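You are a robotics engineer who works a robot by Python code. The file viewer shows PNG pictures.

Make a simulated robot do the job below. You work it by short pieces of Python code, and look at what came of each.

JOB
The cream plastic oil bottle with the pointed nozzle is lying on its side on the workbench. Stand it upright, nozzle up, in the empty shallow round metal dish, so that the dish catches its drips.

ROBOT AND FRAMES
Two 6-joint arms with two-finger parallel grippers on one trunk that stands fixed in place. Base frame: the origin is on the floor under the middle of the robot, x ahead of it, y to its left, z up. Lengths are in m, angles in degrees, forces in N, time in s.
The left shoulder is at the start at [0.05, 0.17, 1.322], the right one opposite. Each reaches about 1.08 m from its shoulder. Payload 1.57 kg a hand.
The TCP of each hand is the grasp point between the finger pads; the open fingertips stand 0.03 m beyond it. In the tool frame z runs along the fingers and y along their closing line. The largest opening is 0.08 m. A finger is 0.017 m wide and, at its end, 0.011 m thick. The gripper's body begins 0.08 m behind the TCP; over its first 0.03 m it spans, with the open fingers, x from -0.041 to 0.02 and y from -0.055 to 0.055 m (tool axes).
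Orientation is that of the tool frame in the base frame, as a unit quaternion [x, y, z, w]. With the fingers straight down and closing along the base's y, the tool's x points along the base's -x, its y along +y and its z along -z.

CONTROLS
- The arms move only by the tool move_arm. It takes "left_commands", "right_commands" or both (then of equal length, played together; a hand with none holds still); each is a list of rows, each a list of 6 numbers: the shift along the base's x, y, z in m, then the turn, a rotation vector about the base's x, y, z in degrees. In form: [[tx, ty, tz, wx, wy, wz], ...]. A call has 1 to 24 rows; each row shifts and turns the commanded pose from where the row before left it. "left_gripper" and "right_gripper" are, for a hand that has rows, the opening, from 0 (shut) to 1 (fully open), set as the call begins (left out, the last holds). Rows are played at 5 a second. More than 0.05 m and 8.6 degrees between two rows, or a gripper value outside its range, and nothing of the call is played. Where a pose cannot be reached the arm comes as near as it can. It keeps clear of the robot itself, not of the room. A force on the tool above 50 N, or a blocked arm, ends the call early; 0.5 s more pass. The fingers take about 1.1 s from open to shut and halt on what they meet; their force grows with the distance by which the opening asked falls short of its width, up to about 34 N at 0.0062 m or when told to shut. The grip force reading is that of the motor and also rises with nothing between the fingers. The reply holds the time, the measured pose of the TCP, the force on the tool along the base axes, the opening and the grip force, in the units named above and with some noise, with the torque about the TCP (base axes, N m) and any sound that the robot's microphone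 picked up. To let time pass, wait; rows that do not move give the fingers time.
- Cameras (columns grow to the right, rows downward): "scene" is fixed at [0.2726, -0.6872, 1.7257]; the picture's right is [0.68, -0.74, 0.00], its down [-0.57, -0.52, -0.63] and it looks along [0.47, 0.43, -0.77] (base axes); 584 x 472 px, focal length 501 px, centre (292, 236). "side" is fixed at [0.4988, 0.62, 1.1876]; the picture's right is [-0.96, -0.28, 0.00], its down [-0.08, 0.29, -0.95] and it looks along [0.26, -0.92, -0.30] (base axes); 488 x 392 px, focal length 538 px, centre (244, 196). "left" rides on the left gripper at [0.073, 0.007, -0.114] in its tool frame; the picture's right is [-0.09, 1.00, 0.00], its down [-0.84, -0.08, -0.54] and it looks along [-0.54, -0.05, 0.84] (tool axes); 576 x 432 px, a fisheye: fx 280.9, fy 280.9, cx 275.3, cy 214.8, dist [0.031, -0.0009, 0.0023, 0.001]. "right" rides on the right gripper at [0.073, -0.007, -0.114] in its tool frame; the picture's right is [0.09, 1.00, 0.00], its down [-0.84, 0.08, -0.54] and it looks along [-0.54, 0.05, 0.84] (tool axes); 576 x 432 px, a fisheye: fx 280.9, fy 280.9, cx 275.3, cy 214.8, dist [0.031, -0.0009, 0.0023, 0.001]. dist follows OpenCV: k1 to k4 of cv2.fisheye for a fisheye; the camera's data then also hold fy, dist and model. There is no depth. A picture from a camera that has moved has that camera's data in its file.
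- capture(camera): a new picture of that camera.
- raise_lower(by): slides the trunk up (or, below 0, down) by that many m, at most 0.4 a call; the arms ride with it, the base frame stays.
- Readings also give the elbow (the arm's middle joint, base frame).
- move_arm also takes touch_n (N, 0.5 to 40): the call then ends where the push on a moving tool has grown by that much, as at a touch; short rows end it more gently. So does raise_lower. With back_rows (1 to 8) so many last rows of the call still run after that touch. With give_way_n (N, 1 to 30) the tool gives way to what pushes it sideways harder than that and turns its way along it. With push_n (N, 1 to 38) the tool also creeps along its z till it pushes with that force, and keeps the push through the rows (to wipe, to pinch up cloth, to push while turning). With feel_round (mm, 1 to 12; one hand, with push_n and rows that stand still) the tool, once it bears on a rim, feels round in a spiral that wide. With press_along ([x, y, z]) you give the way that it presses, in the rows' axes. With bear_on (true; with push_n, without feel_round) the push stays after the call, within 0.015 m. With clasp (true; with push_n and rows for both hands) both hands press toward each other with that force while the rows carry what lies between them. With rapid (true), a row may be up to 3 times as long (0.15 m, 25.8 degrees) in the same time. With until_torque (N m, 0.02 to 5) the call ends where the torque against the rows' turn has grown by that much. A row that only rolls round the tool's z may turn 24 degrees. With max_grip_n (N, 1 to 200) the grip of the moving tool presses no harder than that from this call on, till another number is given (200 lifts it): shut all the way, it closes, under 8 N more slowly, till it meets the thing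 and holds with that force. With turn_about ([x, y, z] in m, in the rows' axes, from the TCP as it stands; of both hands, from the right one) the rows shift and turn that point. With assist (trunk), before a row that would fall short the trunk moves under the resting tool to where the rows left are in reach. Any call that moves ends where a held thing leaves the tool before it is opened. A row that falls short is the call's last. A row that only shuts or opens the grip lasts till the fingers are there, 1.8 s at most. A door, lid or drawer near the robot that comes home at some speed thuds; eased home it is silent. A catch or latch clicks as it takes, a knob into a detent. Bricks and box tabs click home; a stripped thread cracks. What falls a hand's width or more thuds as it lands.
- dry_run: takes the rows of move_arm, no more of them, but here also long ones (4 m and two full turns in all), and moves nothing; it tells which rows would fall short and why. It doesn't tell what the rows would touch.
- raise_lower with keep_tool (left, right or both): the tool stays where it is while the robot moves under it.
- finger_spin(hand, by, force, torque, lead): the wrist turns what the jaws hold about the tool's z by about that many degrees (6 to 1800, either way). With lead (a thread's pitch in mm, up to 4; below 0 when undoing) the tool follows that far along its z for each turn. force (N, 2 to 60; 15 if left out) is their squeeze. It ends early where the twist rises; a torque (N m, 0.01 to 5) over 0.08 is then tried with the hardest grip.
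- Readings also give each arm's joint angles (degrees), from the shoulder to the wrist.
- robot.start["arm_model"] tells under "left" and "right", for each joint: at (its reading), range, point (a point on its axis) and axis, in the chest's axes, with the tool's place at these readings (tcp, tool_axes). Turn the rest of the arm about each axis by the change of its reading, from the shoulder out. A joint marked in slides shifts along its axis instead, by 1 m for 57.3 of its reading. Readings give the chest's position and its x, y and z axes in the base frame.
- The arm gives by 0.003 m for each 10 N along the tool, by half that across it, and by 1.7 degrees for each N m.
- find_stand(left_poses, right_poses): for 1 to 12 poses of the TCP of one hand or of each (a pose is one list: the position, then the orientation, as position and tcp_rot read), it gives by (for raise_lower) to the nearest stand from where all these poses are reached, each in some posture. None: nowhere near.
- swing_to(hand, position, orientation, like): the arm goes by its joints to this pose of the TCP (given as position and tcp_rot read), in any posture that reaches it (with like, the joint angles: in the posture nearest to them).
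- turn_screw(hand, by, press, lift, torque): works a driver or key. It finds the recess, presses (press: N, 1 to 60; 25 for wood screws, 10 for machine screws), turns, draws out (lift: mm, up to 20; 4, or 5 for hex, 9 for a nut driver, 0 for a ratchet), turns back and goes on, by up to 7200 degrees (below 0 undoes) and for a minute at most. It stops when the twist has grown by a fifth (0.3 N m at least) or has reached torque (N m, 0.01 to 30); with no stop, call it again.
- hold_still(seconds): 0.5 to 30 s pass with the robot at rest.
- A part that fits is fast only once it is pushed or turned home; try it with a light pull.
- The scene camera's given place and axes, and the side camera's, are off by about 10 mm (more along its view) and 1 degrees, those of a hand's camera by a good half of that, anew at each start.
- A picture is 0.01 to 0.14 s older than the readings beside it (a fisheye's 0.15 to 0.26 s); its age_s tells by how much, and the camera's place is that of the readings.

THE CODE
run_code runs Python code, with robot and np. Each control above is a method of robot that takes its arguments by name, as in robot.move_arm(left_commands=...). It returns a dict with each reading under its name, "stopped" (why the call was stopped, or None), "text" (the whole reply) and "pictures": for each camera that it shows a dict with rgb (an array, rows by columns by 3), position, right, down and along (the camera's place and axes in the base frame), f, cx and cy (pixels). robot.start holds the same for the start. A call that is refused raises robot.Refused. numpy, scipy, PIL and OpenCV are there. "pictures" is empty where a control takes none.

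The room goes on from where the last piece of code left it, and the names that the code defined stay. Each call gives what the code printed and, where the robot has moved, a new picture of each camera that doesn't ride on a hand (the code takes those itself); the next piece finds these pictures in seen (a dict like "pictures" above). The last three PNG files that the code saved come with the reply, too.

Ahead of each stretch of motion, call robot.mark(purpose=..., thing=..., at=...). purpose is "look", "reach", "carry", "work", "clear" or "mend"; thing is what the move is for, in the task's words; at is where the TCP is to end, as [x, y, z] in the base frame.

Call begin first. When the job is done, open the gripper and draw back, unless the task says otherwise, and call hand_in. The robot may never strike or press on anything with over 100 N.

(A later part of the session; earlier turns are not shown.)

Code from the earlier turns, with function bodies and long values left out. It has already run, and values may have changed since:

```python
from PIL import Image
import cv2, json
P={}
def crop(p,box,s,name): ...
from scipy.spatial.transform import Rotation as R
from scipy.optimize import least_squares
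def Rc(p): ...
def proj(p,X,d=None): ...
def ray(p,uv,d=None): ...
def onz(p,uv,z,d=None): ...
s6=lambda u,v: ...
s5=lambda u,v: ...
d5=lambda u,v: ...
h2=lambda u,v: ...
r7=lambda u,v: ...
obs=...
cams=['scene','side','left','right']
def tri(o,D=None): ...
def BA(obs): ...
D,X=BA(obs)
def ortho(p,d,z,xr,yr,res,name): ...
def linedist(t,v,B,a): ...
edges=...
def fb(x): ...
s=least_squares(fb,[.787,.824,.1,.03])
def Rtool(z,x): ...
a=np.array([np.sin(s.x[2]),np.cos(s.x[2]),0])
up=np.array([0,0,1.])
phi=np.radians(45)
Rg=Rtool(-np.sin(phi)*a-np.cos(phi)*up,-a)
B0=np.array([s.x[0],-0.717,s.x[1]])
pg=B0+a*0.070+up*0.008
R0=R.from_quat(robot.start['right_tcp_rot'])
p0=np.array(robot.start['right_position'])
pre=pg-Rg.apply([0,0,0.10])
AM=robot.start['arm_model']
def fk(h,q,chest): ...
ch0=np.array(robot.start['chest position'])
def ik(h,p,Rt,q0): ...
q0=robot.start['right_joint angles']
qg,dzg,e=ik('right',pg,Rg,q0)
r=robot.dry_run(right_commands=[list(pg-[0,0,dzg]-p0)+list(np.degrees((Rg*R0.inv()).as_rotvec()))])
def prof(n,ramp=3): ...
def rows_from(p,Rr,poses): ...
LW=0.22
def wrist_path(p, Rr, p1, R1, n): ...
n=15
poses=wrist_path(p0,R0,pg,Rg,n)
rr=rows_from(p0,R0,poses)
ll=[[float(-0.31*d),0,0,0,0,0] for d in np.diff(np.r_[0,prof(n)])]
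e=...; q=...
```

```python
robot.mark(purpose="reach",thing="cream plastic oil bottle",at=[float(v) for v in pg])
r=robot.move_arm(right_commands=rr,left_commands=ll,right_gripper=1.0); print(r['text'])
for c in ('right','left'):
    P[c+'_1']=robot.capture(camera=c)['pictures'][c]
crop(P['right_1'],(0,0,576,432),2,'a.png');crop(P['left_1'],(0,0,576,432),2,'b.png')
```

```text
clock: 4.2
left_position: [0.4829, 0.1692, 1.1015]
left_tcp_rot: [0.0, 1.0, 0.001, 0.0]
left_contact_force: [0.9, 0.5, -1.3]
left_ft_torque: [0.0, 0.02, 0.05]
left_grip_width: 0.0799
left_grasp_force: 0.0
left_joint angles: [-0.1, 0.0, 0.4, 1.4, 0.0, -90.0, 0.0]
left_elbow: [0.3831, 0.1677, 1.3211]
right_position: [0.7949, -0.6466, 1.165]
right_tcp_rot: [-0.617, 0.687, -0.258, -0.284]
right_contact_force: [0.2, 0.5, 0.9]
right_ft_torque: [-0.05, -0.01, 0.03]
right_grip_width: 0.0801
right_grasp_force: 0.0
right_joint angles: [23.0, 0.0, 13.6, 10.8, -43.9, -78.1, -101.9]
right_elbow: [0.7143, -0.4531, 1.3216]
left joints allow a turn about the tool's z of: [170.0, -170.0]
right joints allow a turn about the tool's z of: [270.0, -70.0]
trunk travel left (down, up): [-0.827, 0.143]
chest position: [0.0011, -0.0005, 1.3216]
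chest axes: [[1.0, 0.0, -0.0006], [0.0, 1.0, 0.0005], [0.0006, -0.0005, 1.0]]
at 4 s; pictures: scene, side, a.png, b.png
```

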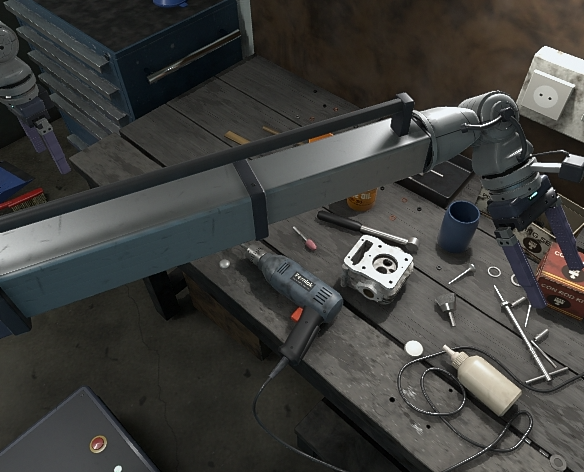

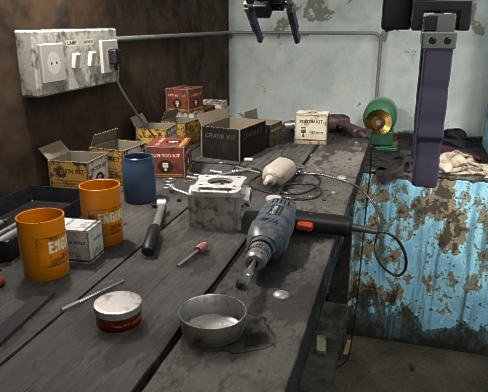

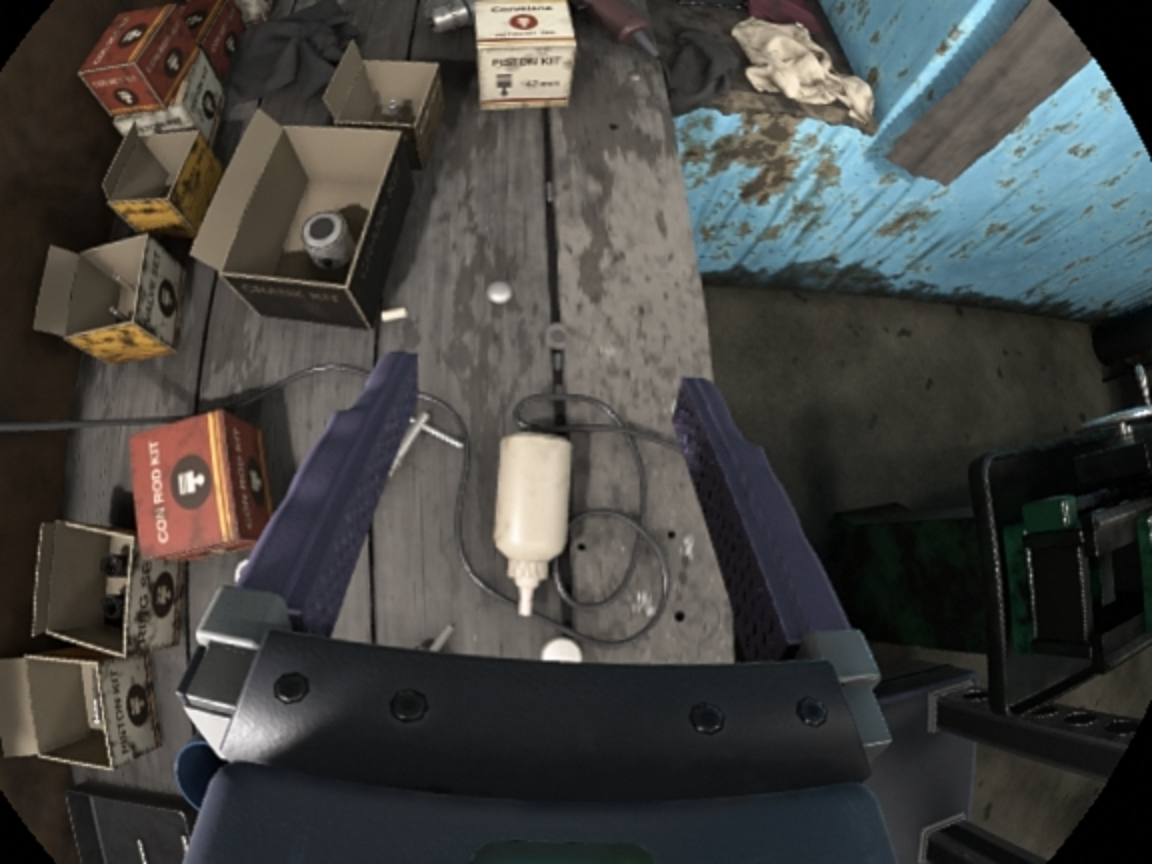

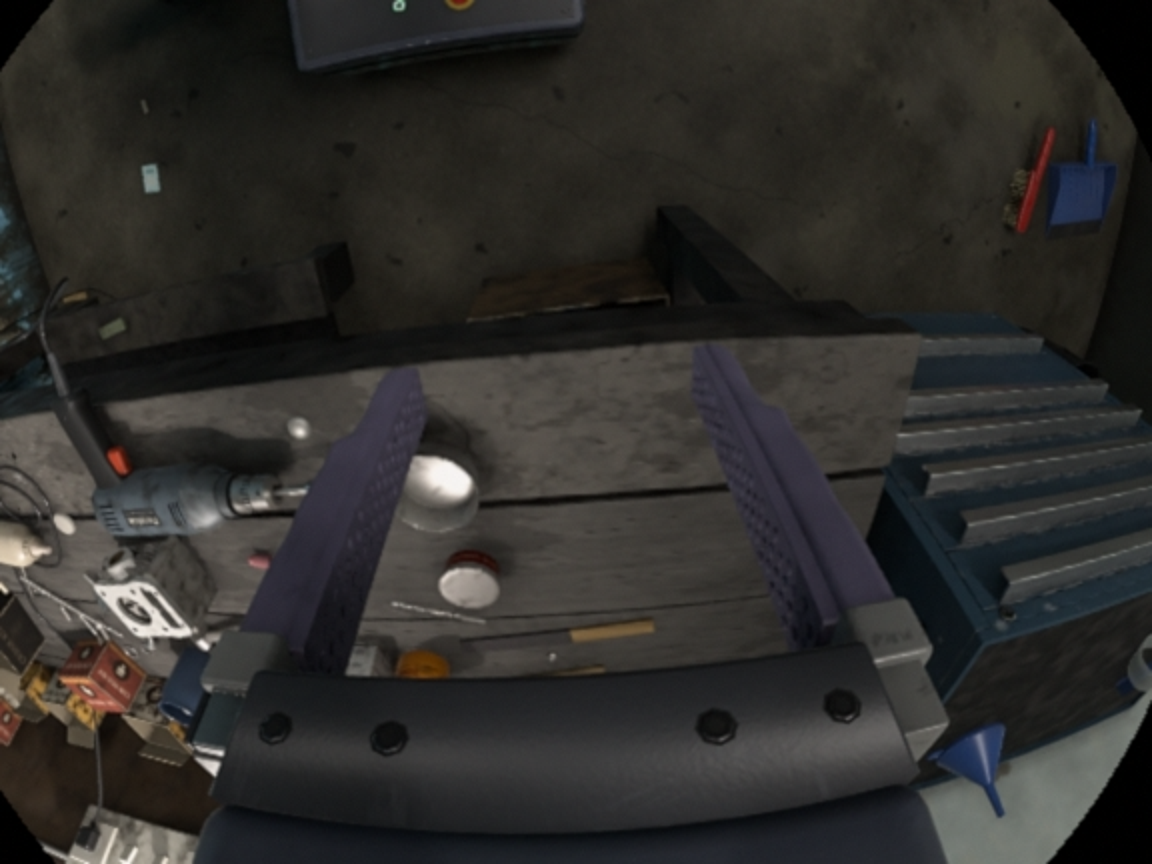

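```python
crop(P['right_1'],(220,190,360,340),7,'a.png')
obs['dome1']['left_1']=h2(298,428); obs['tin']['left_1']=h2(469,586); obs['cap']['left_1']=h2(64,524)
obs['tip']['right_1']=h2(525,613); obs['hA']['right_1']=h2(679,616.5); obs['hB']['right_1']=h2(671,535); obs['hC']['right_1']=h2(581.5,547)
D,X=BA(obs)
print(onz(P['left_1'],h2(600,348),.795,D['left']))
```

```text
cost 17.543444327805343 47
scene [-0.0065 -0.0003  0.0141] [ 0.2  -1.24  0.11]
side [-0.0055  0.0078  0.001 ] [-0.23 -0.17 -0.15]
left [-0.0028 -0.0009 -0.0031] [ 0.08  0.17 -0.26]
right [-0.0017 -0.0047 -0.0083] [ 0.33  0.2  -0.16]
dome1 [ 0.6518 -0.0874  0.7942] [0.0018 0.0021 0.0035] [ 0.6575 -0.0969  0.792 ]
dome2 [ 0.7362 -0.0443  0.7951] [0.002  0.0022 0.004 ] [ 0.7503 -0.0565  0.7762]
pink [ 0.8209 -0.2003  0.804 ] [0.0019 0.0021 0.0039] [ 0.8291 -0.2218  0.7988]
pinkend [ 0.8365 -0.1308  0.7974] [0.002  0.0021 0.0039] [ 0.8457 -0.151   0.7915]
tin [0.8458 0.0496 0.8232] [0.0022 0.0022 0.0037] [0.8543 0.0396 0.8201]
dish [0.716  0.0388 0.8249] [0.002  0.0022 0.0035] [0.7231 0.026  0.8241]
cap [ 0.766  -0.5246  0.7992] [0.0018 0.0019 0.0045] [ 0.7704 -0.5386  0.8016]
tip [ 0.7981 -0.5682  0.8202] [0.0016 0.002  0.0045] [ 0.7979 -0.5775  0.8323]
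hA [ 0.654  -0.554   0.7943] [0.0014 0.0019 0.0044] [ 0.6563 -0.5628  0.8053]
hB [ 0.6577 -0.6313  0.7936] [0.0014 0.0023 0.0046] [ 0.6653 -0.6385  0.7967]
hC [ 0.743  -0.6243  0.794 ] [0.0015 0.0023 0.0048] [ 0.7492 -0.6321  0.7993]
[0.5996323  0.19767083 0.795     ]
at 4 s; pictures: a.png
```

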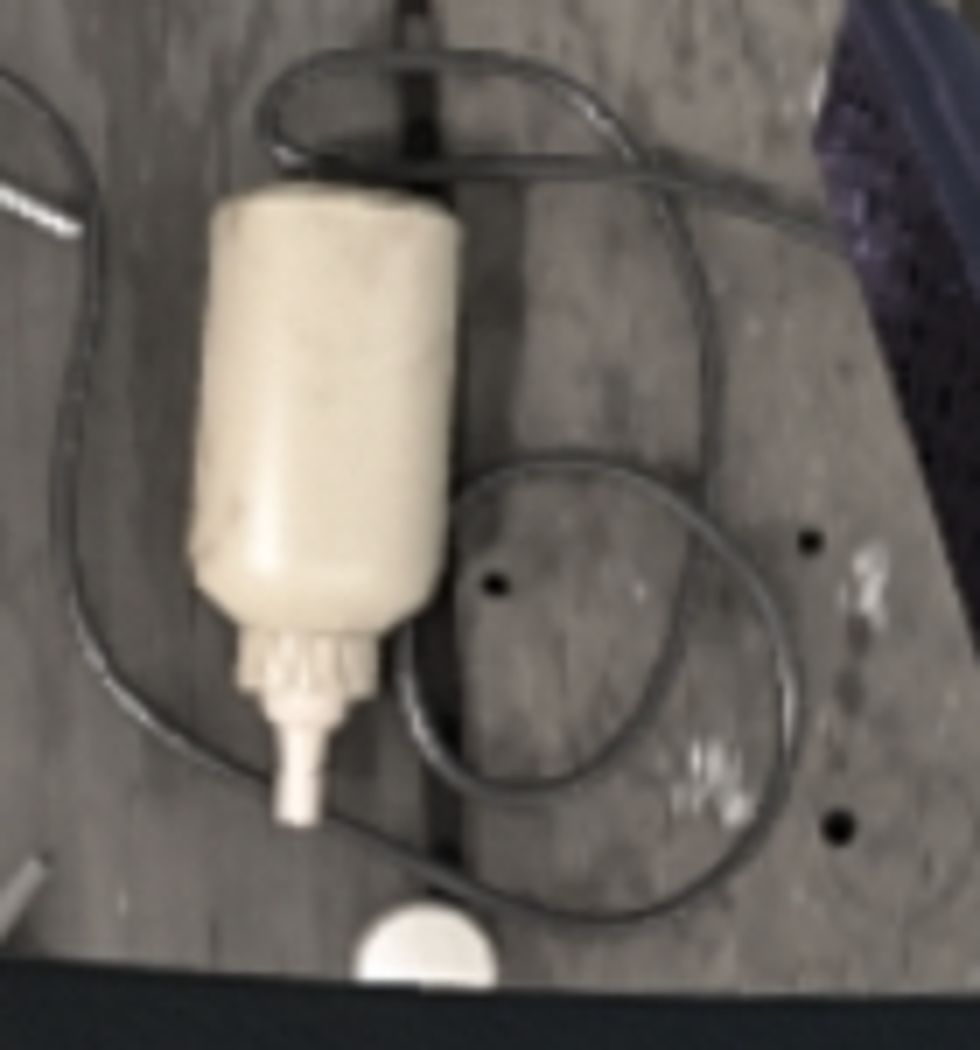

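```python
r=robot.raise_lower(by=-0.26); print(r['text'])
for c in ('right','left'):
    P[c+'_2']=robot.capture(camera=c)['pictures'][c]
crop(P['right_2'],(0,0,576,432),2,'a.png');crop(P['left_2'],(0,0,576,432),2,'b.png')
```

```text
clock: 7.7
left_position: [0.482, 0.1692, 0.8419]
left_tcp_rot: [0.0, 1.0, 0.0, 0.0]
left_contact_force: [-0.5, -0.2, 0.6]
left_ft_torque: [-0.01, 0.01, 0.03]
left_grip_width: 0.0799
left_grasp_force: 0.1
left_joint angles: [0.0, 0.0, 0.4, 1.4, 0.0, -90.0, 0.0]
left_elbow: [0.3811, 0.1707, 1.0647]
right_position: [0.7944, -0.6477, 0.9052]
right_tcp_rot: [-0.62, 0.685, -0.258, -0.283]
right_contact_force: [0.2, -0.6, -0.2]
right_ft_torque: [0.0, 0.01, 0.02]
right_grip_width: 0.0801
right_grasp_force: 0.0
right_joint angles: [23.0, 0.0, 13.6, 10.7, -43.7, -77.7, -102.4]
right_elbow: [0.7153, -0.4542, 1.0659]
trunk travel left (down, up): [-0.567, 0.403]
chest position: [0.001, -0.0009, 1.0621]
chest axes: [[1.0, 0.0, -0.0006], [0.0, 1.0, 0.0005], [0.0006, -0.0005, 1.0]]
at 8 s; pictures: scene, side, a.png, b.png
```

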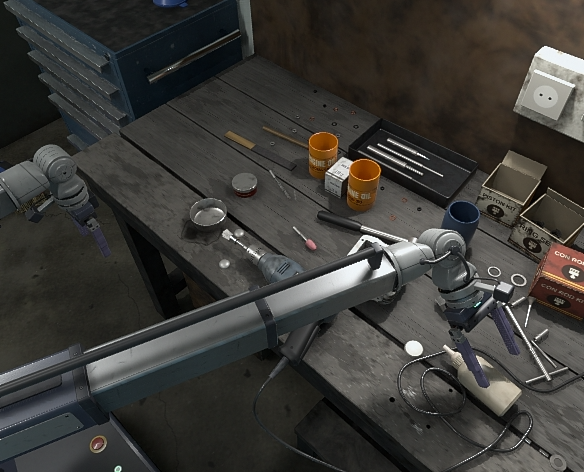

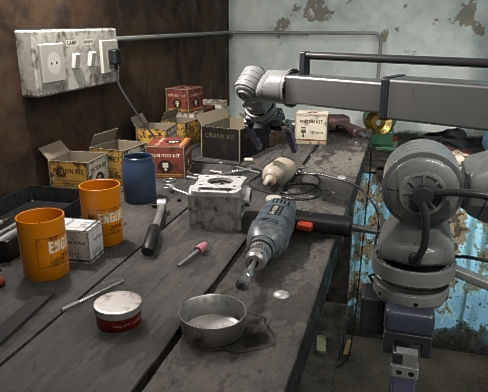

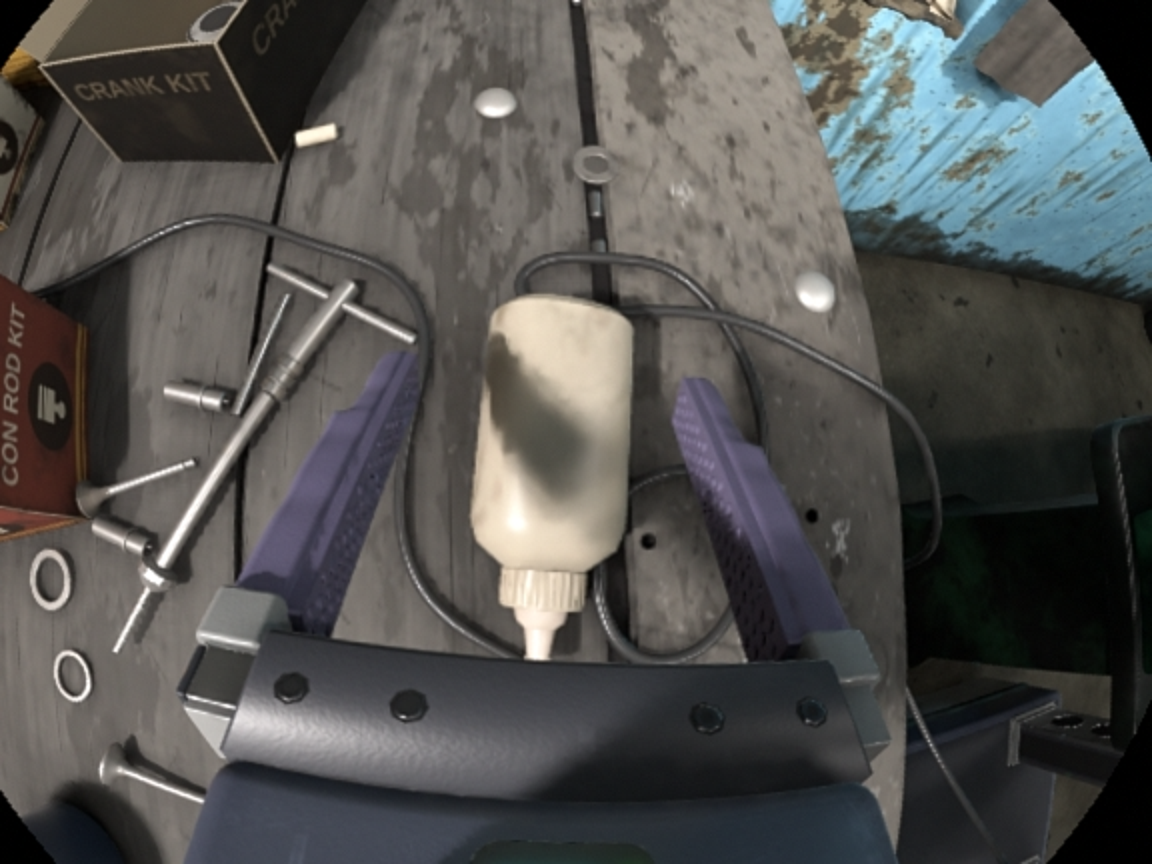

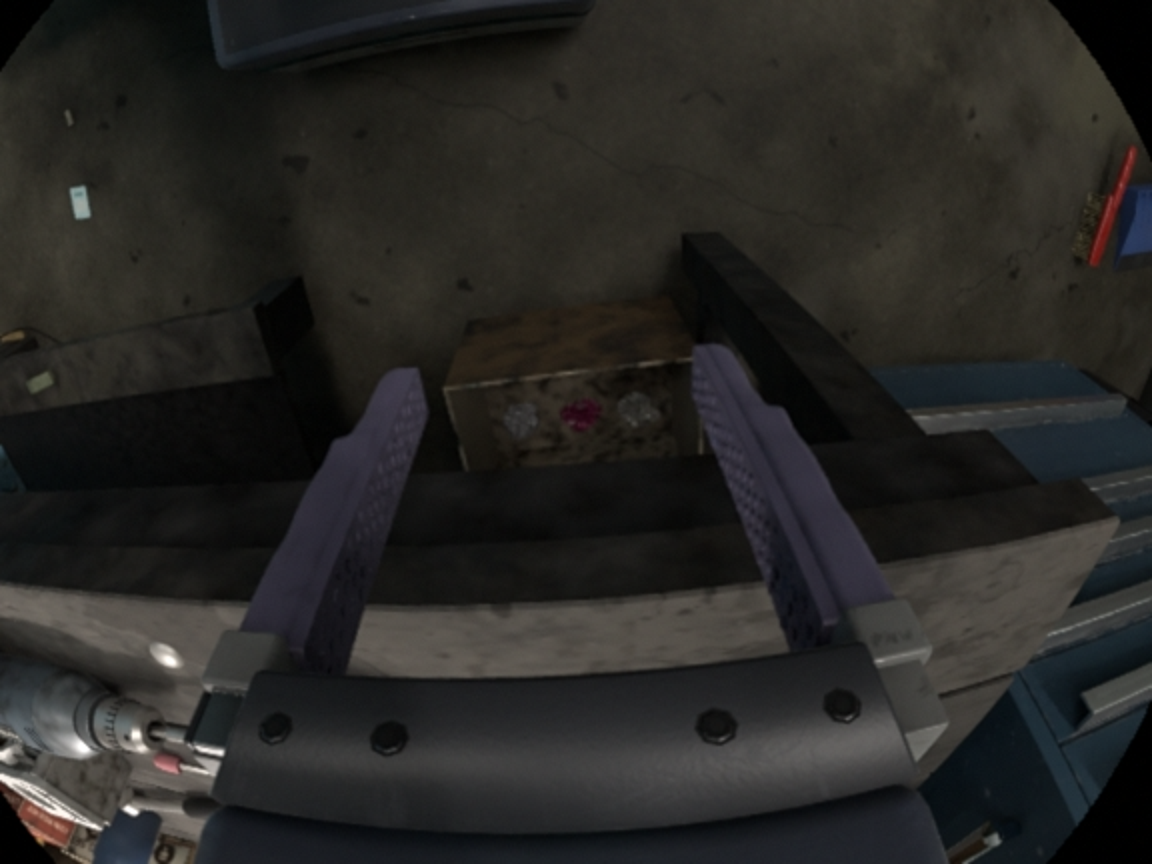

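```python
obs['hB']['right_2']=h2(812,516); obs['hC']['right_2']=h2(648,541); obs['dome1']['left_2']=h2(165,656); obs['pink']['left_2']=h2(167,764)
obs['dome3']=dict(right_1=h2(499,292),right_2=h2(495,102))
obs['wash']=dict(right_1=h2(557,335),right_2=h2(594,164),scene=s5(890,865))
obs['ring1']=dict(right_2=h2(51,580),scene=h2(1037,560)); obs['ring2']=dict(right_2=h2(72,675),scene=h2(988,543))
D,X=BA(obs)
q7=lambda u,v:(220+u/7,190+v/7)
edges2=edges+[('right_1',q7(*u)) for u in [(210,230),(200,400),(191,540),(461,250),(452,420),(445,560)]]+[('right_2',h2(*u)) for u in [(488,330),(478,430),(472,510),(633,335),(630,440),(626,525)]]*2
def fb(x):
    B=np.array([x[0],-0.717,x[1]]); a=np.array([np.sin(x[2]),np.cos(x[2]),0])
    o=[linedist(*ray(P[c],uv,D[c.split('_')[0]]),B,a)-x[3] for c,uv in edges2]
    w=X['tip']-B; o+=list(w-a*(w@a))
    return o
s=least_squares(fb,[.787,.824,.1,.03]); print(s.x,np.degrees(s.x[2]),np.round(s.fun,4))
for uv in [(490,318),(633,325),(472,525),(626,535)]: print(np.round(onz(P['right_2'],h2(*uv),s.x[1],D['right']),4))
print('base top',np.round(onz(P['right_2'],h2(560,295),s.x[1]+s.x[3],D['right']),4))
pc=np.array(r['right_position']); Rcur=R.from_quat(r['right_tcp_rot'])
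im=cv2.resize(np.asarray(P['right_2']['rgb']).astype(np.uint8),None,fx=2,fy=2,interpolation=cv2.INTER_CUBIC)
for dz,col in ((0,(0,255,0)),(0.830-pc[2],(255,0,0))):
    for sg in (-1,1):
        F=np.array([[-.0085,.04*sg,.03],[.0085,.04*sg,.03],[.0085,.051*sg,.03],[-.0085,.051*sg,.03]])
        uv=proj(P['right_2'],pc+[0,0,dz]+Rcur.apply(F),D['right'])*2
        cv2.polylines(im,[uv.round().astype(np.int32)],True,col,1)
Image.fromarray(im[220:700,330:830]).resize((1000,960)).save('a.png')
```

```text
cost 20.291863847184683 61
scene [-0.0066 -0.0025  0.0158] [ 0.17 -1.25  0.11]
side [-0.006   0.0067  0.0042] [-0.16 -0.13 -0.16]
left [-0.0044 -0.002  -0.0036] [-0.09  0.19 -0.33]
right [-0.0018 -0.0022 -0.0079] [ 0.38  0.32 -0.18]
dome1 [ 0.6522 -0.0875  0.7972] [0.0017 0.0019 0.0028] [ 0.6583 -0.0957  0.7915]
dome2 [ 0.7362 -0.0446  0.7978] [0.0019 0.0021 0.0034] [ 0.7503 -0.0565  0.7762]
pink [ 0.8204 -0.2001  0.807 ] [0.0018 0.0019 0.003 ] [ 0.8308 -0.2183  0.7992]
pinkend [ 0.8359 -0.1308  0.8002] [0.0019 0.002  0.0031] [ 0.8457 -0.151   0.7915]
tin [0.8451 0.0487 0.8258] [0.002 0.002 0.003] [0.8543 0.0396 0.8201]
dish [0.716  0.0382 0.8275] [0.0019 0.0021 0.0029] [0.7231 0.026  0.8241]
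cap [ 0.7656 -0.5234  0.8023] [0.0017 0.0016 0.0034] [ 0.7704 -0.5386  0.8016]
tip [ 0.7974 -0.5668  0.8234] [0.0015 0.0015 0.0034] [ 0.7979 -0.5775  0.8323]
hA [ 0.6541 -0.5527  0.7975] [0.0013 0.0015 0.0034] [ 0.6563 -0.5628  0.8053]
hB [ 0.6576 -0.6295  0.7976] [0.0013 0.0016 0.0031] [ 0.6642 -0.6354  0.7992]
hC [ 0.7426 -0.6227  0.7973] [0.0013 0.0016 0.0034] [ 0.7472 -0.6291  0.8027]
dome3 [ 0.812  -0.8732  0.7993] [0.0016 0.0034 0.0043] [ 0.8115 -0.868   0.7926]
wash [ 0.7561 -0.8262  0.7978] [0.0014 0.0024 0.0032] [ 0.7599 -0.8412  0.7818]
ring1 [ 1.0715 -0.5955  0.7825] [0.0167 0.0026 0.0174] [ 1.1585 -0.6062  0.6984]
ring2 [ 1.0514 -0.5443  0.7872] [0.0105 0.0035 0.0116] [ 0.9401 -0.588   0.9187]
[0.78110242 0.8243228  0.09734783 0.03085653] 5.577619655530703 [-0.0013 -0.0005 -0.0005 -0.0008 -0.0001  0.0008  0.0006  0.0005  0.0001
 -0.0005  0.0011  0.0012 -0.0003  0.0004 -0.0006 -0.0022  0.0007  0.0001
 -0.0001  0.0004  0.0003  0.0004  0.0001  0.     -0.0004  0.0001  0.0001
 -0.      0.0001  0.     -0.0004  0.0001  0.0001 -0.      0.0016 -0.0002
 -0.0009]
[ 0.8119 -0.7189  0.8243]
[ 0.7495 -0.7156  0.8243]
[ 0.8196 -0.6312  0.8243]
[ 0.7583 -0.6254  0.8243]
base top [ 0.7844 -0.7147  0.8552]
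at 8 s; pictures: a.png
```

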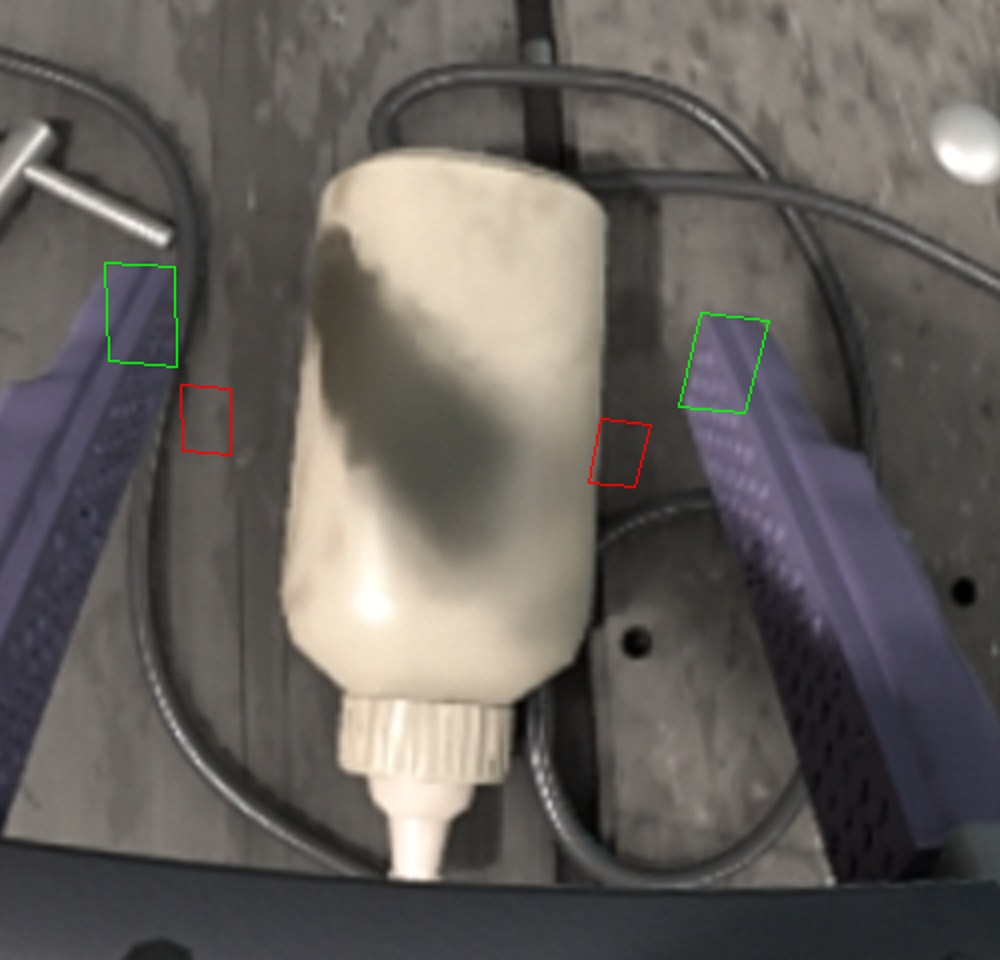

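```python
robot.mark(purpose="reach",thing="cream plastic oil bottle",at=[0.788,-0.649,0.833])
r=robot.move_arm(right_commands=[[-0.0065,-0.001,0,0,0,0]]); print(r['right_position'],r['stopped'])
r=robot.raise_lower(by=float(0.833-r['right_position'][2]),touch_n=8); print(r['text'])
if r['stopped'] is None and abs(r['right_position'][2]-0.833)<0.004:
    r=robot.move_arm(right_commands=[[0,0,0,0,0,0]],right_gripper=0.0,max_grip_n=16); print(r['text'])
P['right_3']=robot.capture(camera='right')['pictures']['right']
crop(P['right_3'],(0,0,576,432),2,'a.png')
```

```text
[0.7873, -0.6502, 0.9051] None
clock: 13.5
left_position: [0.4816, 0.169, 0.768]
left_tcp_rot: [0.0, 1.0, 0.001, 0.0]
left_contact_force: [0.0, 0.0, 0.2]
left_ft_torque: [-0.01, -0.01, -0.03]
left_grip_width: 0.0799
left_grasp_force: 0.2
left_joint angles: [0.0, 0.0, 0.4, 1.4, 0.0, -90.0, 0.0]
left_elbow: [0.3814, 0.17, 0.989]
right_position: [0.788, -0.6498, 0.8328]
right_tcp_rot: [-0.62, 0.685, -0.258, -0.283]
right_contact_force: [0.3, -0.2, -1.0]
right_ft_torque: [-0.01, 0.0, 0.02]
right_grip_width: 0.0801
right_grasp_force: 0.1
right_joint angles: [23.3, 0.0, 13.4, 10.6, -43.7, -77.5, -102.6]
right_elbow: [0.7106, -0.4537, 0.9927]
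trunk travel left (down, up): [-0.495, 0.475]
chest position: [0.0008, -0.0011, 0.9897]
chest axes: [[1.0, 0.0, -0.0006], [0.0, 1.0, 0.0005], [0.0006, -0.0005, 1.0]]
clock: 16.1
left_position: [0.4814, 0.1691, 0.7681]
left_tcp_rot: [0.0, 1.0, 0.001, 0.0]
left_contact_force: [-1.4, -1.0, -0.3]
left_mean force: [-0.07, 0.09, 0.01]
left_ft_torque: [-0.01, 0.01, 0.01]
left_grip_width: 0.0799
left_grasp_force: 0.1
left_joint angles: [0.0, 0.0, 0.4, 1.4, 0.0, -90.0, 0.0]
left_elbow: [0.3818, 0.1701, 0.9895]
right_position: [0.7882, -0.6496, 0.833]
right_tcp_rot: [-0.618, 0.687, -0.255, -0.285]
right_contact_force: [-0.2, -0.6, 2.1]
right_mean force: [0.18, -0.3, 0.68]
right_ft_torque: [-0.03, 0.01, 0.0]
right_grip_width: 0.0505
right_grasp_force: 12.1
right_joint angles: [23.2, 0.0, 13.4, 10.7, -43.7, -78.0, -102.4]
right_elbow: [0.7131, -0.4537, 0.991]
right joints allow a turn about the tool's z of: [270.0, -70.0]
trunk travel left (down, up): [-0.495, 0.475]
chest position: [0.0006, -0.001, 0.9897]
chest axes: [[1.0, 0.0, -0.0003], [0.0, 1.0, 0.0004], [0.0003, -0.0004, 1.0]]
at 16 s; pictures: scene, side, a.png
```

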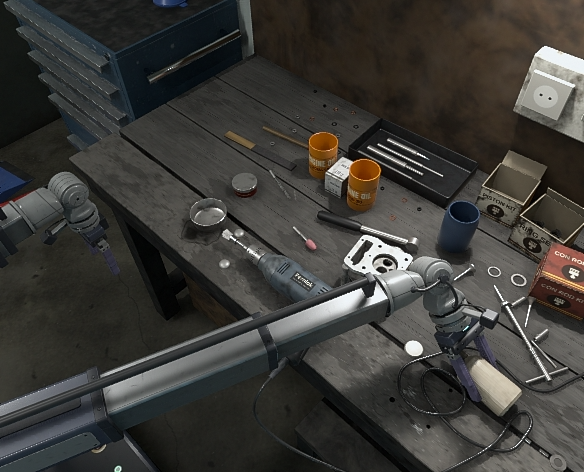

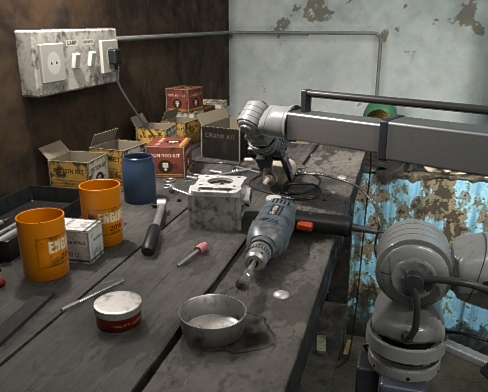

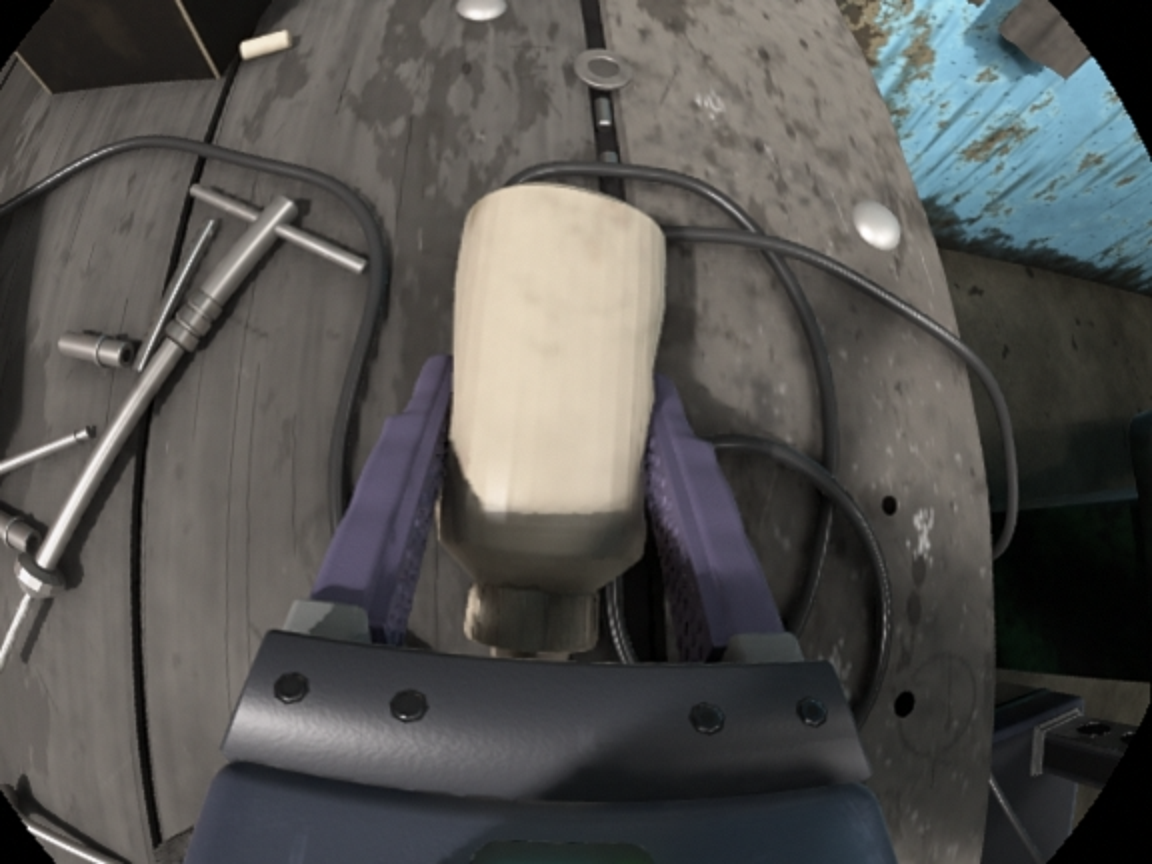

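```python
rc=robot.capture(camera='scene'); print(rc['text'])
P['scene_3']=rc['pictures']['scene']
A=np.hstack([np.asarray(P['scene']['rgb'])[315:425,395:495],np.asarray(P['scene_3']['rgb'])[315:425,395:495]]).astype(np.uint8)
Image.fromarray(A).resize((1400,770),Image.BICUBIC).save('a.png')
A=np.hstack([np.asarray(P['side']['rgb'])[145:215,240:330],np.asarray(seen['side']['rgb'])[145:215,240:330]]).astype(np.uint8)
Image.fromarray(A).resize((1440,560),Image.BICUBIC).save('b.png')
```

```text
taken
at 16 s; pictures: a.png, b.png
```

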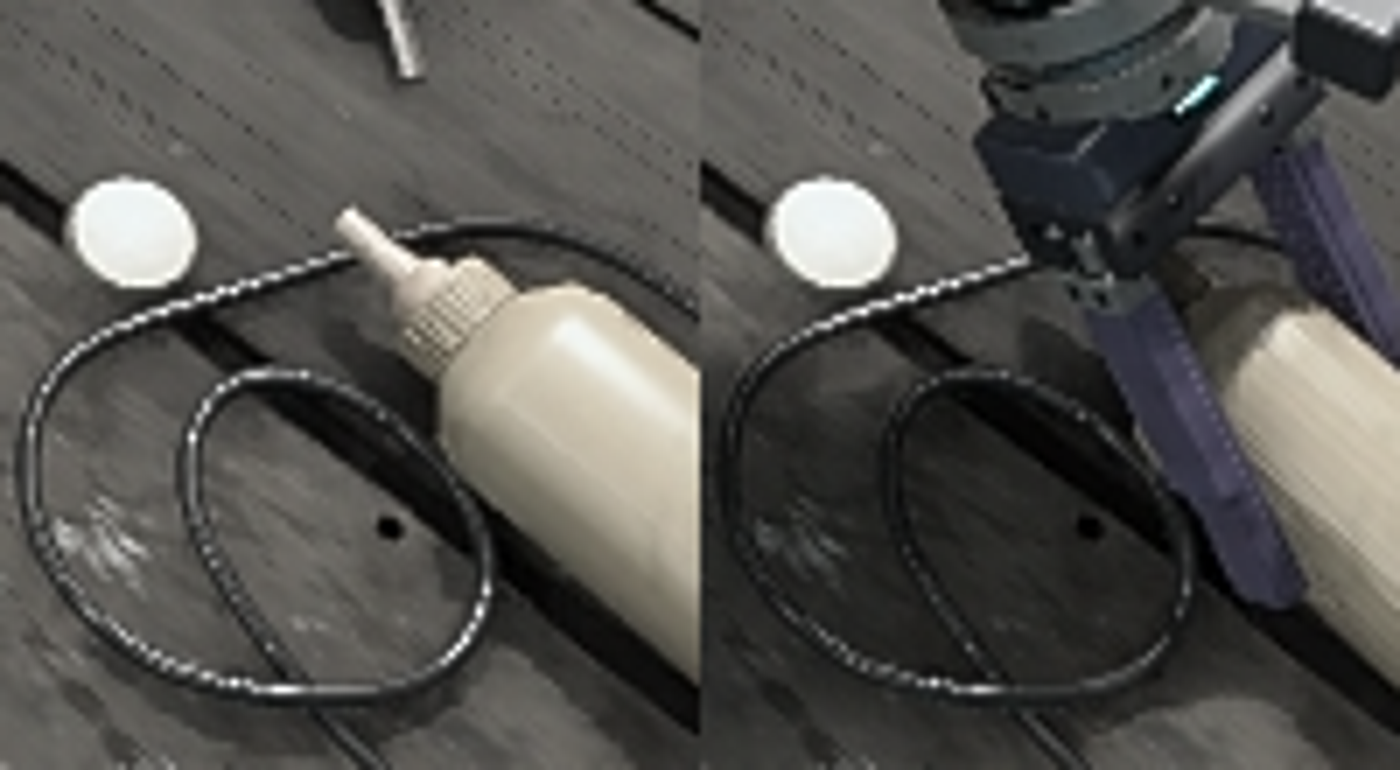

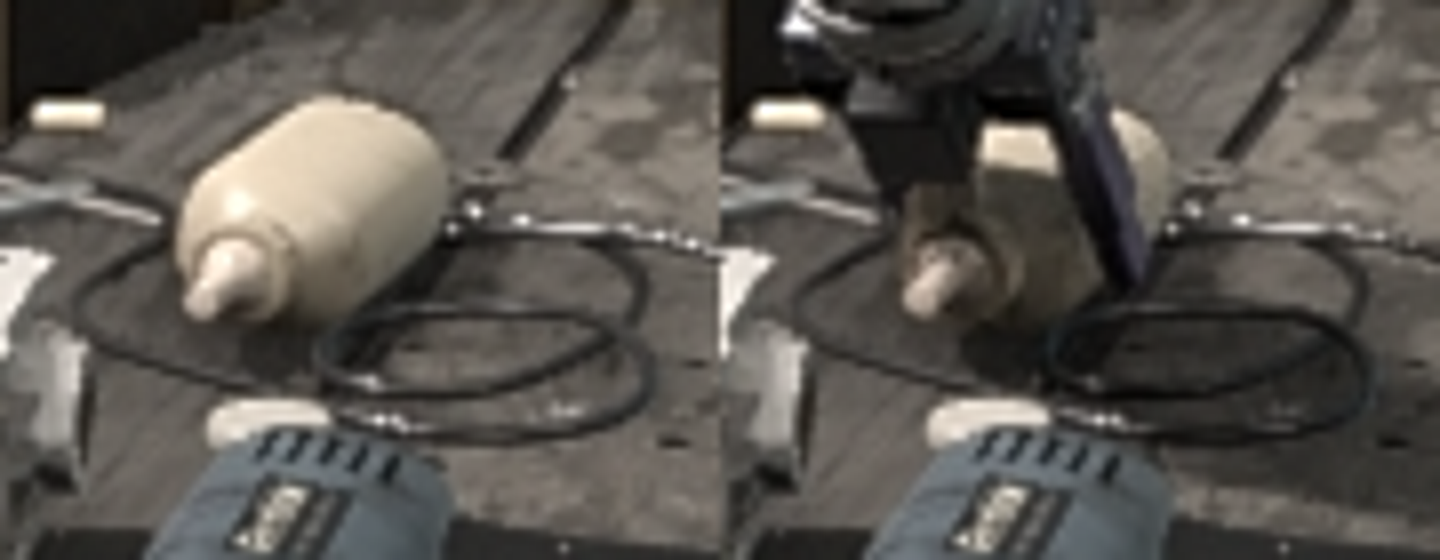

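```python
robot.mark(purpose="carry",thing="cream plastic oil bottle",at=[0.71,0.036,0.866])
r=robot.move_arm(right_commands=[[0,0,0,0,0,0]],max_grip_n=10); print(r['right_grip_width'],r['right_grasp_force'],r['right_mean force'],r['stopped'])
pG=np.array(r['right_position']); RG=R.from_quat(r['right_tcp_rot'])
P['right_3b']=robot.capture(camera='right')['pictures']['right']
if r['right_grasp_force']>7:
    r=robot.raise_lower(by=0.15); print(r['text'])
P['right_4']=robot.capture(camera='right')['pictures']['right']
crop(P['right_4'],(0,0,576,432),2,'a.png')
```

```text
0.0508 10.2 [0.39, -1.01, 2.11] None
clock: 19.1
left_position: [0.4827, 0.1697, 0.919]
left_tcp_rot: [0.0, 1.0, 0.001, 0.0]
left_contact_force: [-0.2, 0.1, 0.2]
left_ft_torque: [0.02, 0.03, 0.01]
left_grip_width: 0.0799
left_grasp_force: 0.0
left_joint angles: [0.0, 0.0, 0.4, 1.4, 0.0, -90.0, 0.0]
left_elbow: [0.3844, 0.1716, 1.1393]
right_position: [0.7878, -0.6486, 0.9836]
right_tcp_rot: [-0.618, 0.686, -0.255, -0.286]
right_contact_force: [0.5, -0.2, -0.5]
right_ft_torque: [0.07, -0.01, 0.0]
right_grip_width: 0.0507
right_grasp_force: 9.9
right_joint angles: [23.2, 0.0, 13.4, 10.6, -43.8, -78.0, -102.3]
right_elbow: [0.7102, -0.4541, 1.141]
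trunk travel left (down, up): [-0.645, 0.325]
chest position: [0.0012, -0.0009, 1.1398]
chest axes: [[1.0, 0.0, -0.0007], [0.0, 1.0, 0.0006], [0.0007, -0.0006, 1.0]]
at 19 s; pictures: scene, side, a.png
```

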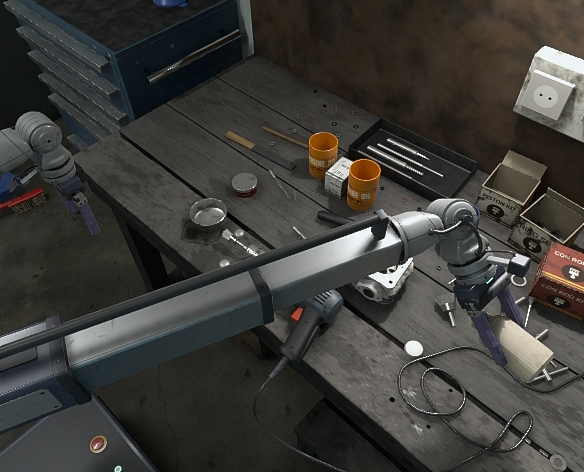

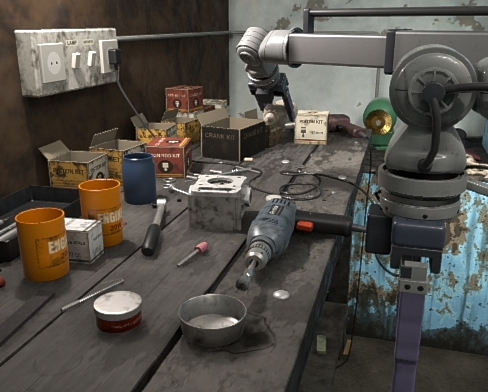

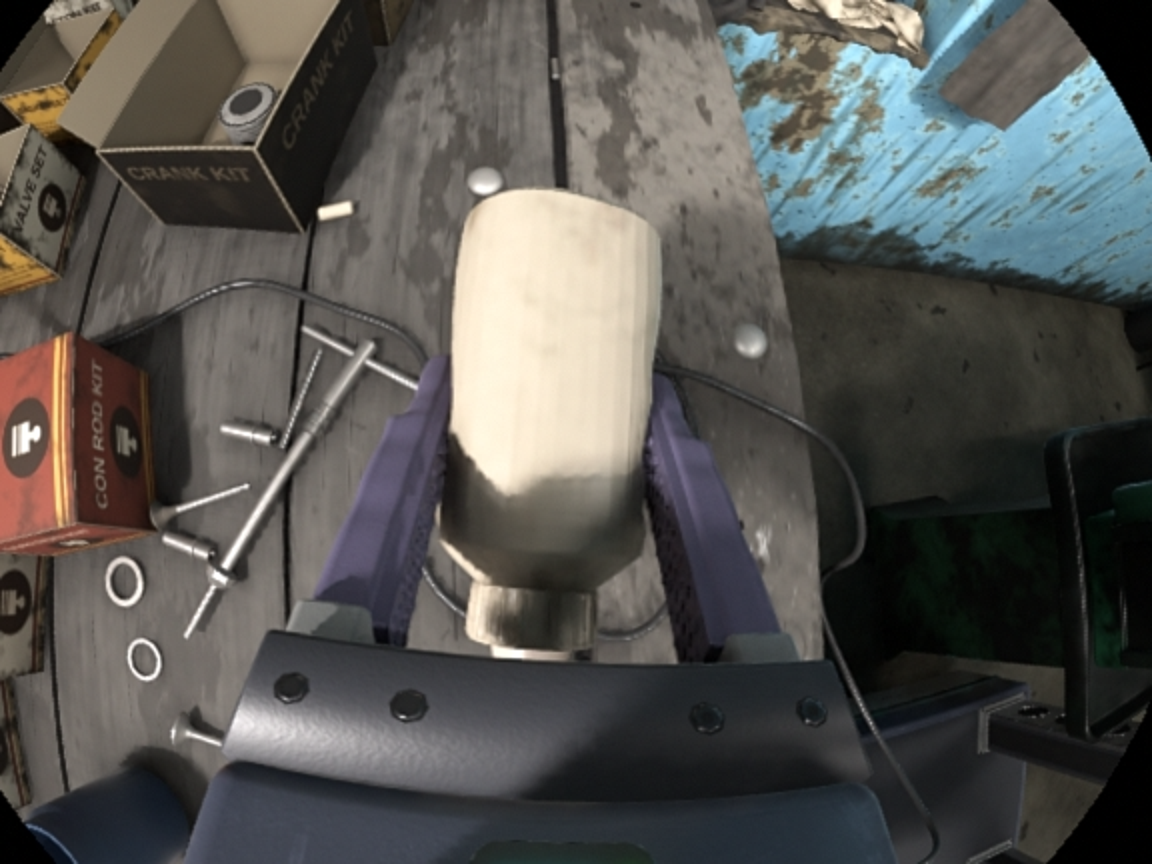

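```python
print('head top',tri(dict(scene=(385,262.5),side=d5(300,255)),D))
print('drill label',tri(dict(scene=(302,278),side=d5(582,398)),D))
print('brush',tri(dict(scene=s6(335,503),side=d5(408,775),left=h2(245,135)),D))
aB=np.array([np.sin(s.x[2]),np.cos(s.x[2]),0]); Bb=np.array([0.7812,-0.7175,0.826])
a_t=RG.inv().apply(aB); a_t[1]=0; a_t/=np.linalg.norm(a_t)
B_t=RG.inv().apply(Bb-pG); print(a_t,B_t); B_t[1]=0
pc=np.array(r['right_position']); Rcur=R.from_quat(r['right_tcp_rot']); qc=np.array(r['right_joint angles'])
psi=np.radians(20); hd=np.array([np.cos(psi),np.sin(psi),0])
ph=np.arcsin(-a_t[2]); Rf=Rtool(np.cos(ph)*hd-np.sin(ph)*up,-up); print(Rf.apply(a_t))
dish=np.array([0.716,0.038,0.799]); pf=dish-Rf.apply(B_t); print(pf)
qa,dza,_=ik('right',pc,Rcur,qc); qf,dzf,_=ik('right',pf,Rf,qc); print(qa,qf,dza,dzf)
n=22; poses=[]
for t in prof(n,4):
    q=qa+(qf-qa)*t
    tp=1-(1-t)**3; tr=1-(1-t)**1.3
    q[5]=qa[5]+(qf[5]-qa[5])*tp; q[6]=qa[6]+(qf[6]-qa[6])*tr
    q[2]=q[3]=qa[2]+(qf[2]-qa[2])*(1-(1-t)**3)
    pp,RR,_=fk('right',q,ch0+[0,0,dza]); poses.append((pp,RR))
    aa=RR.apply(a_t); b=pp+RR.apply(B_t)
    print(np.round(pp,3),'base',np.round(b,3),'low',round(b[2]-0.031*np.sqrt(max(0,1-aa[2]**2)),3),'elev',round(np.degrees(np.arcsin(min(1,aa[2])))))
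rr=rows_from(pc,Rcur,poses)
print(robot.dry_run(right_commands=rr)['text'])
```

```text
head top [ 0.84646429 -0.38082142  0.87568832]
drill label [ 0.70574661 -0.2753991   0.86374424]
brush [ 0.69988737 -0.04365262  0.82630748]
[-0.7053067   0.         -0.70890229] [ 0.04336253 -0.00060974  0.05350813]
[1.10307239e-16 4.74356541e-17 1.00000000e+00]
[0.7094223  0.03560591 0.86751591]
[  23.23695101    0.           12.05836522   12.05836522  -43.77993421
  -78.0952192  -102.48188607] [-16.53596249   0.           3.87460061   3.87460061   3.47805064
 -45.26686262  -4.88098069] -0.18401514839794597 -0.29907142623331956
[ 0.787 -0.64   0.983] base [ 0.781 -0.708  0.976] low 0.945 elev 0
[ 0.786 -0.62   0.982] base [ 0.78  -0.688  0.974] low 0.943 elev 1
[ 0.785 -0.589  0.98 ] base [ 0.78  -0.657  0.97 ] low 0.939 elev 2
[ 0.783 -0.547  0.979] base [ 0.78  -0.615  0.966] low 0.935 elev 5
[ 0.78  -0.503  0.978] base [ 0.779 -0.57   0.962] low 0.931 elev 9
[ 0.777 -0.461  0.979] base [ 0.777 -0.526  0.958] low 0.927 elev 13
[ 0.774 -0.42   0.979] base [ 0.776 -0.483  0.953] low 0.924 elev 18
[ 0.77 -0.38  0.98] base [ 0.774 -0.441  0.949] low 0.92 elev 23
[ 0.767 -0.342  0.981] base [ 0.773 -0.4    0.944] low 0.917 elev 28
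[ 0.764 -0.305  0.981] base [ 0.771 -0.359  0.94 ] low 0.914 elev 34
[ 0.76  -0.269  0.982] base [ 0.769 -0.319  0.935] low 0.912 elev 40
[ 0.757 -0.234  0.982] base [ 0.766 -0.279  0.931] low 0.91 elev 46
[ 0.753 -0.2    0.983] base [ 0.763 -0.239  0.927] low 0.908 elev 52
[ 0.749 -0.166  0.983] base [ 0.76  -0.2    0.924] low 0.907 elev 58
[ 0.745 -0.133  0.983] base [ 0.756 -0.161  0.921] low 0.907 elev 64
[ 0.74  -0.1    0.983] base [ 0.751 -0.121  0.918] low 0.907 elev 69
[ 0.734 -0.067  0.982] base [ 0.745 -0.082  0.916] low 0.908 elev 75
[ 0.728 -0.035  0.982] base [ 0.737 -0.044  0.915] low 0.909 elev 80
[ 0.721 -0.005  0.982] base [ 0.729 -0.009  0.914] low 0.911 elev 85
[0.715 0.017 0.982] base [0.722 0.016 0.914] low 0.913 elev 88
[0.711 0.03  0.983] base [0.718 0.032 0.914] low 0.914 elev 89
[0.709 0.036 0.983] base [0.716 0.038 0.914] low 0.914 elev 90
max step 0.0441 8.54
every row is in reach
at 19 s; pictures: scene, side
```

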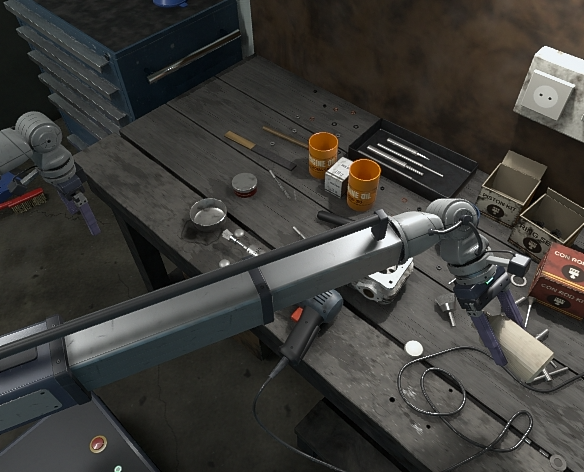

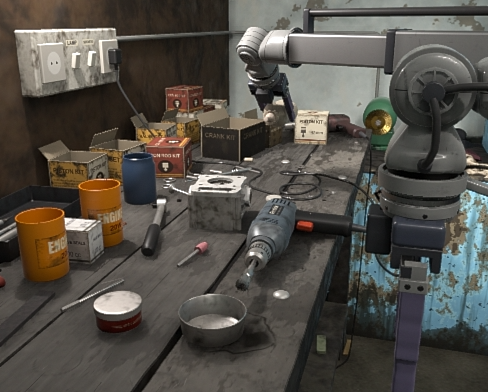

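```python
robot.mark(purpose="carry",thing="cream plastic oil bottle",at=[float(v) for v in pf])
r=robot.move_arm(right_commands=rr); print(r['text'])
for c in cams: P[c+'_5']=robot.capture(camera=c)['pictures'][c]
def overlay(key,r,box,sc,name,a_t=None,B_t=None):
    p=P[key]; d=D[key.split('_')[0]]
    im=np.array(Image.fromarray(np.asarray(p['rgb']).astype(np.uint8)).crop(box).resize(((box[2]-box[0])*sc,(box[3]-box[1])*sc),Image.BICUBIC))
    pp=np.array(r['right_position']); RR=R.from_quat(r['right_tcp_rot']); aa=RR.apply(a_t); b=pp+RR.apply(B_t); e1=RR.apply([0,1,0]); e2=np.cross(aa,e1)
    th=np.linspace(0,2*np.pi,40)[:,None]
    def dr(Q,col): cv2.polylines(im,[((proj(p,Q,d)-box[:2])*sc).round().astype(np.int32)],False,col,1)
    for h,rad in ((0.002,.031),(.09,.031),(.151,.004)): dr(b+aa*h+rad*(np.cos(th)*e1+np.sin(th)*e2),(255,0,0))
    dr(np.array([dish[0],dish[1],.8275])+.0445*np.c_[np.cos(th),np.sin(th),0*th],(0,255,0))
    Image.fromarray(im).save(name)
overlay('side_5',r,(130,60,330,360),4,'a.png',a_t,B_t); overlay('scene_5',r,(130,80,290,250),6,'b.png',a_t,B_t); overlay('right_5',r,(0,0,576,432),2,'c.png',a_t,B_t)
```

```text
clock: 24.2
left_position: [0.4824, 0.1692, 0.9189]
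left_tcp_rot: [0.0, 1.0, 0.0, 0.0]
left_contact_force: [-0.5, 0.1, 0.2]
left_ft_torque: [-0.03, 0.0, -0.04]
left_grip_width: 0.0799
left_grasp_force: 0.1
left_joint angles: [-0.1, 0.0, 0.4, 1.4, 0.0, -90.0, 0.1]
left_elbow: [0.3844, 0.1716, 1.1393]
right_position: [0.7082, 0.0363, 0.9831]
right_tcp_rot: [-0.162, 0.911, 0.062, 0.375]
right_contact_force: [-1.2, 0.7, -0.7]
right_ft_torque: [0.02, 0.03, -0.01]
right_grip_width: 0.0507
right_grasp_force: 9.4
right_joint angles: [-16.8, 0.0, 5.0, 2.8, 2.7, -45.3, -4.5]
right_elbow: [0.4644, -0.0448, 1.1383]
right joints allow a turn about the tool's z of: [170.0, -160.0]
trunk travel left (down, up): [-0.645, 0.325]
chest position: [0.0003, -0.0003, 1.1389]
chest axes: [[1.0, 0.0, -0.0003], [0.0, 1.0, -0.0002], [0.0003, 0.0002, 1.0]]
at 24 s; pictures: scene, side, a.png, b.png, c.png
```

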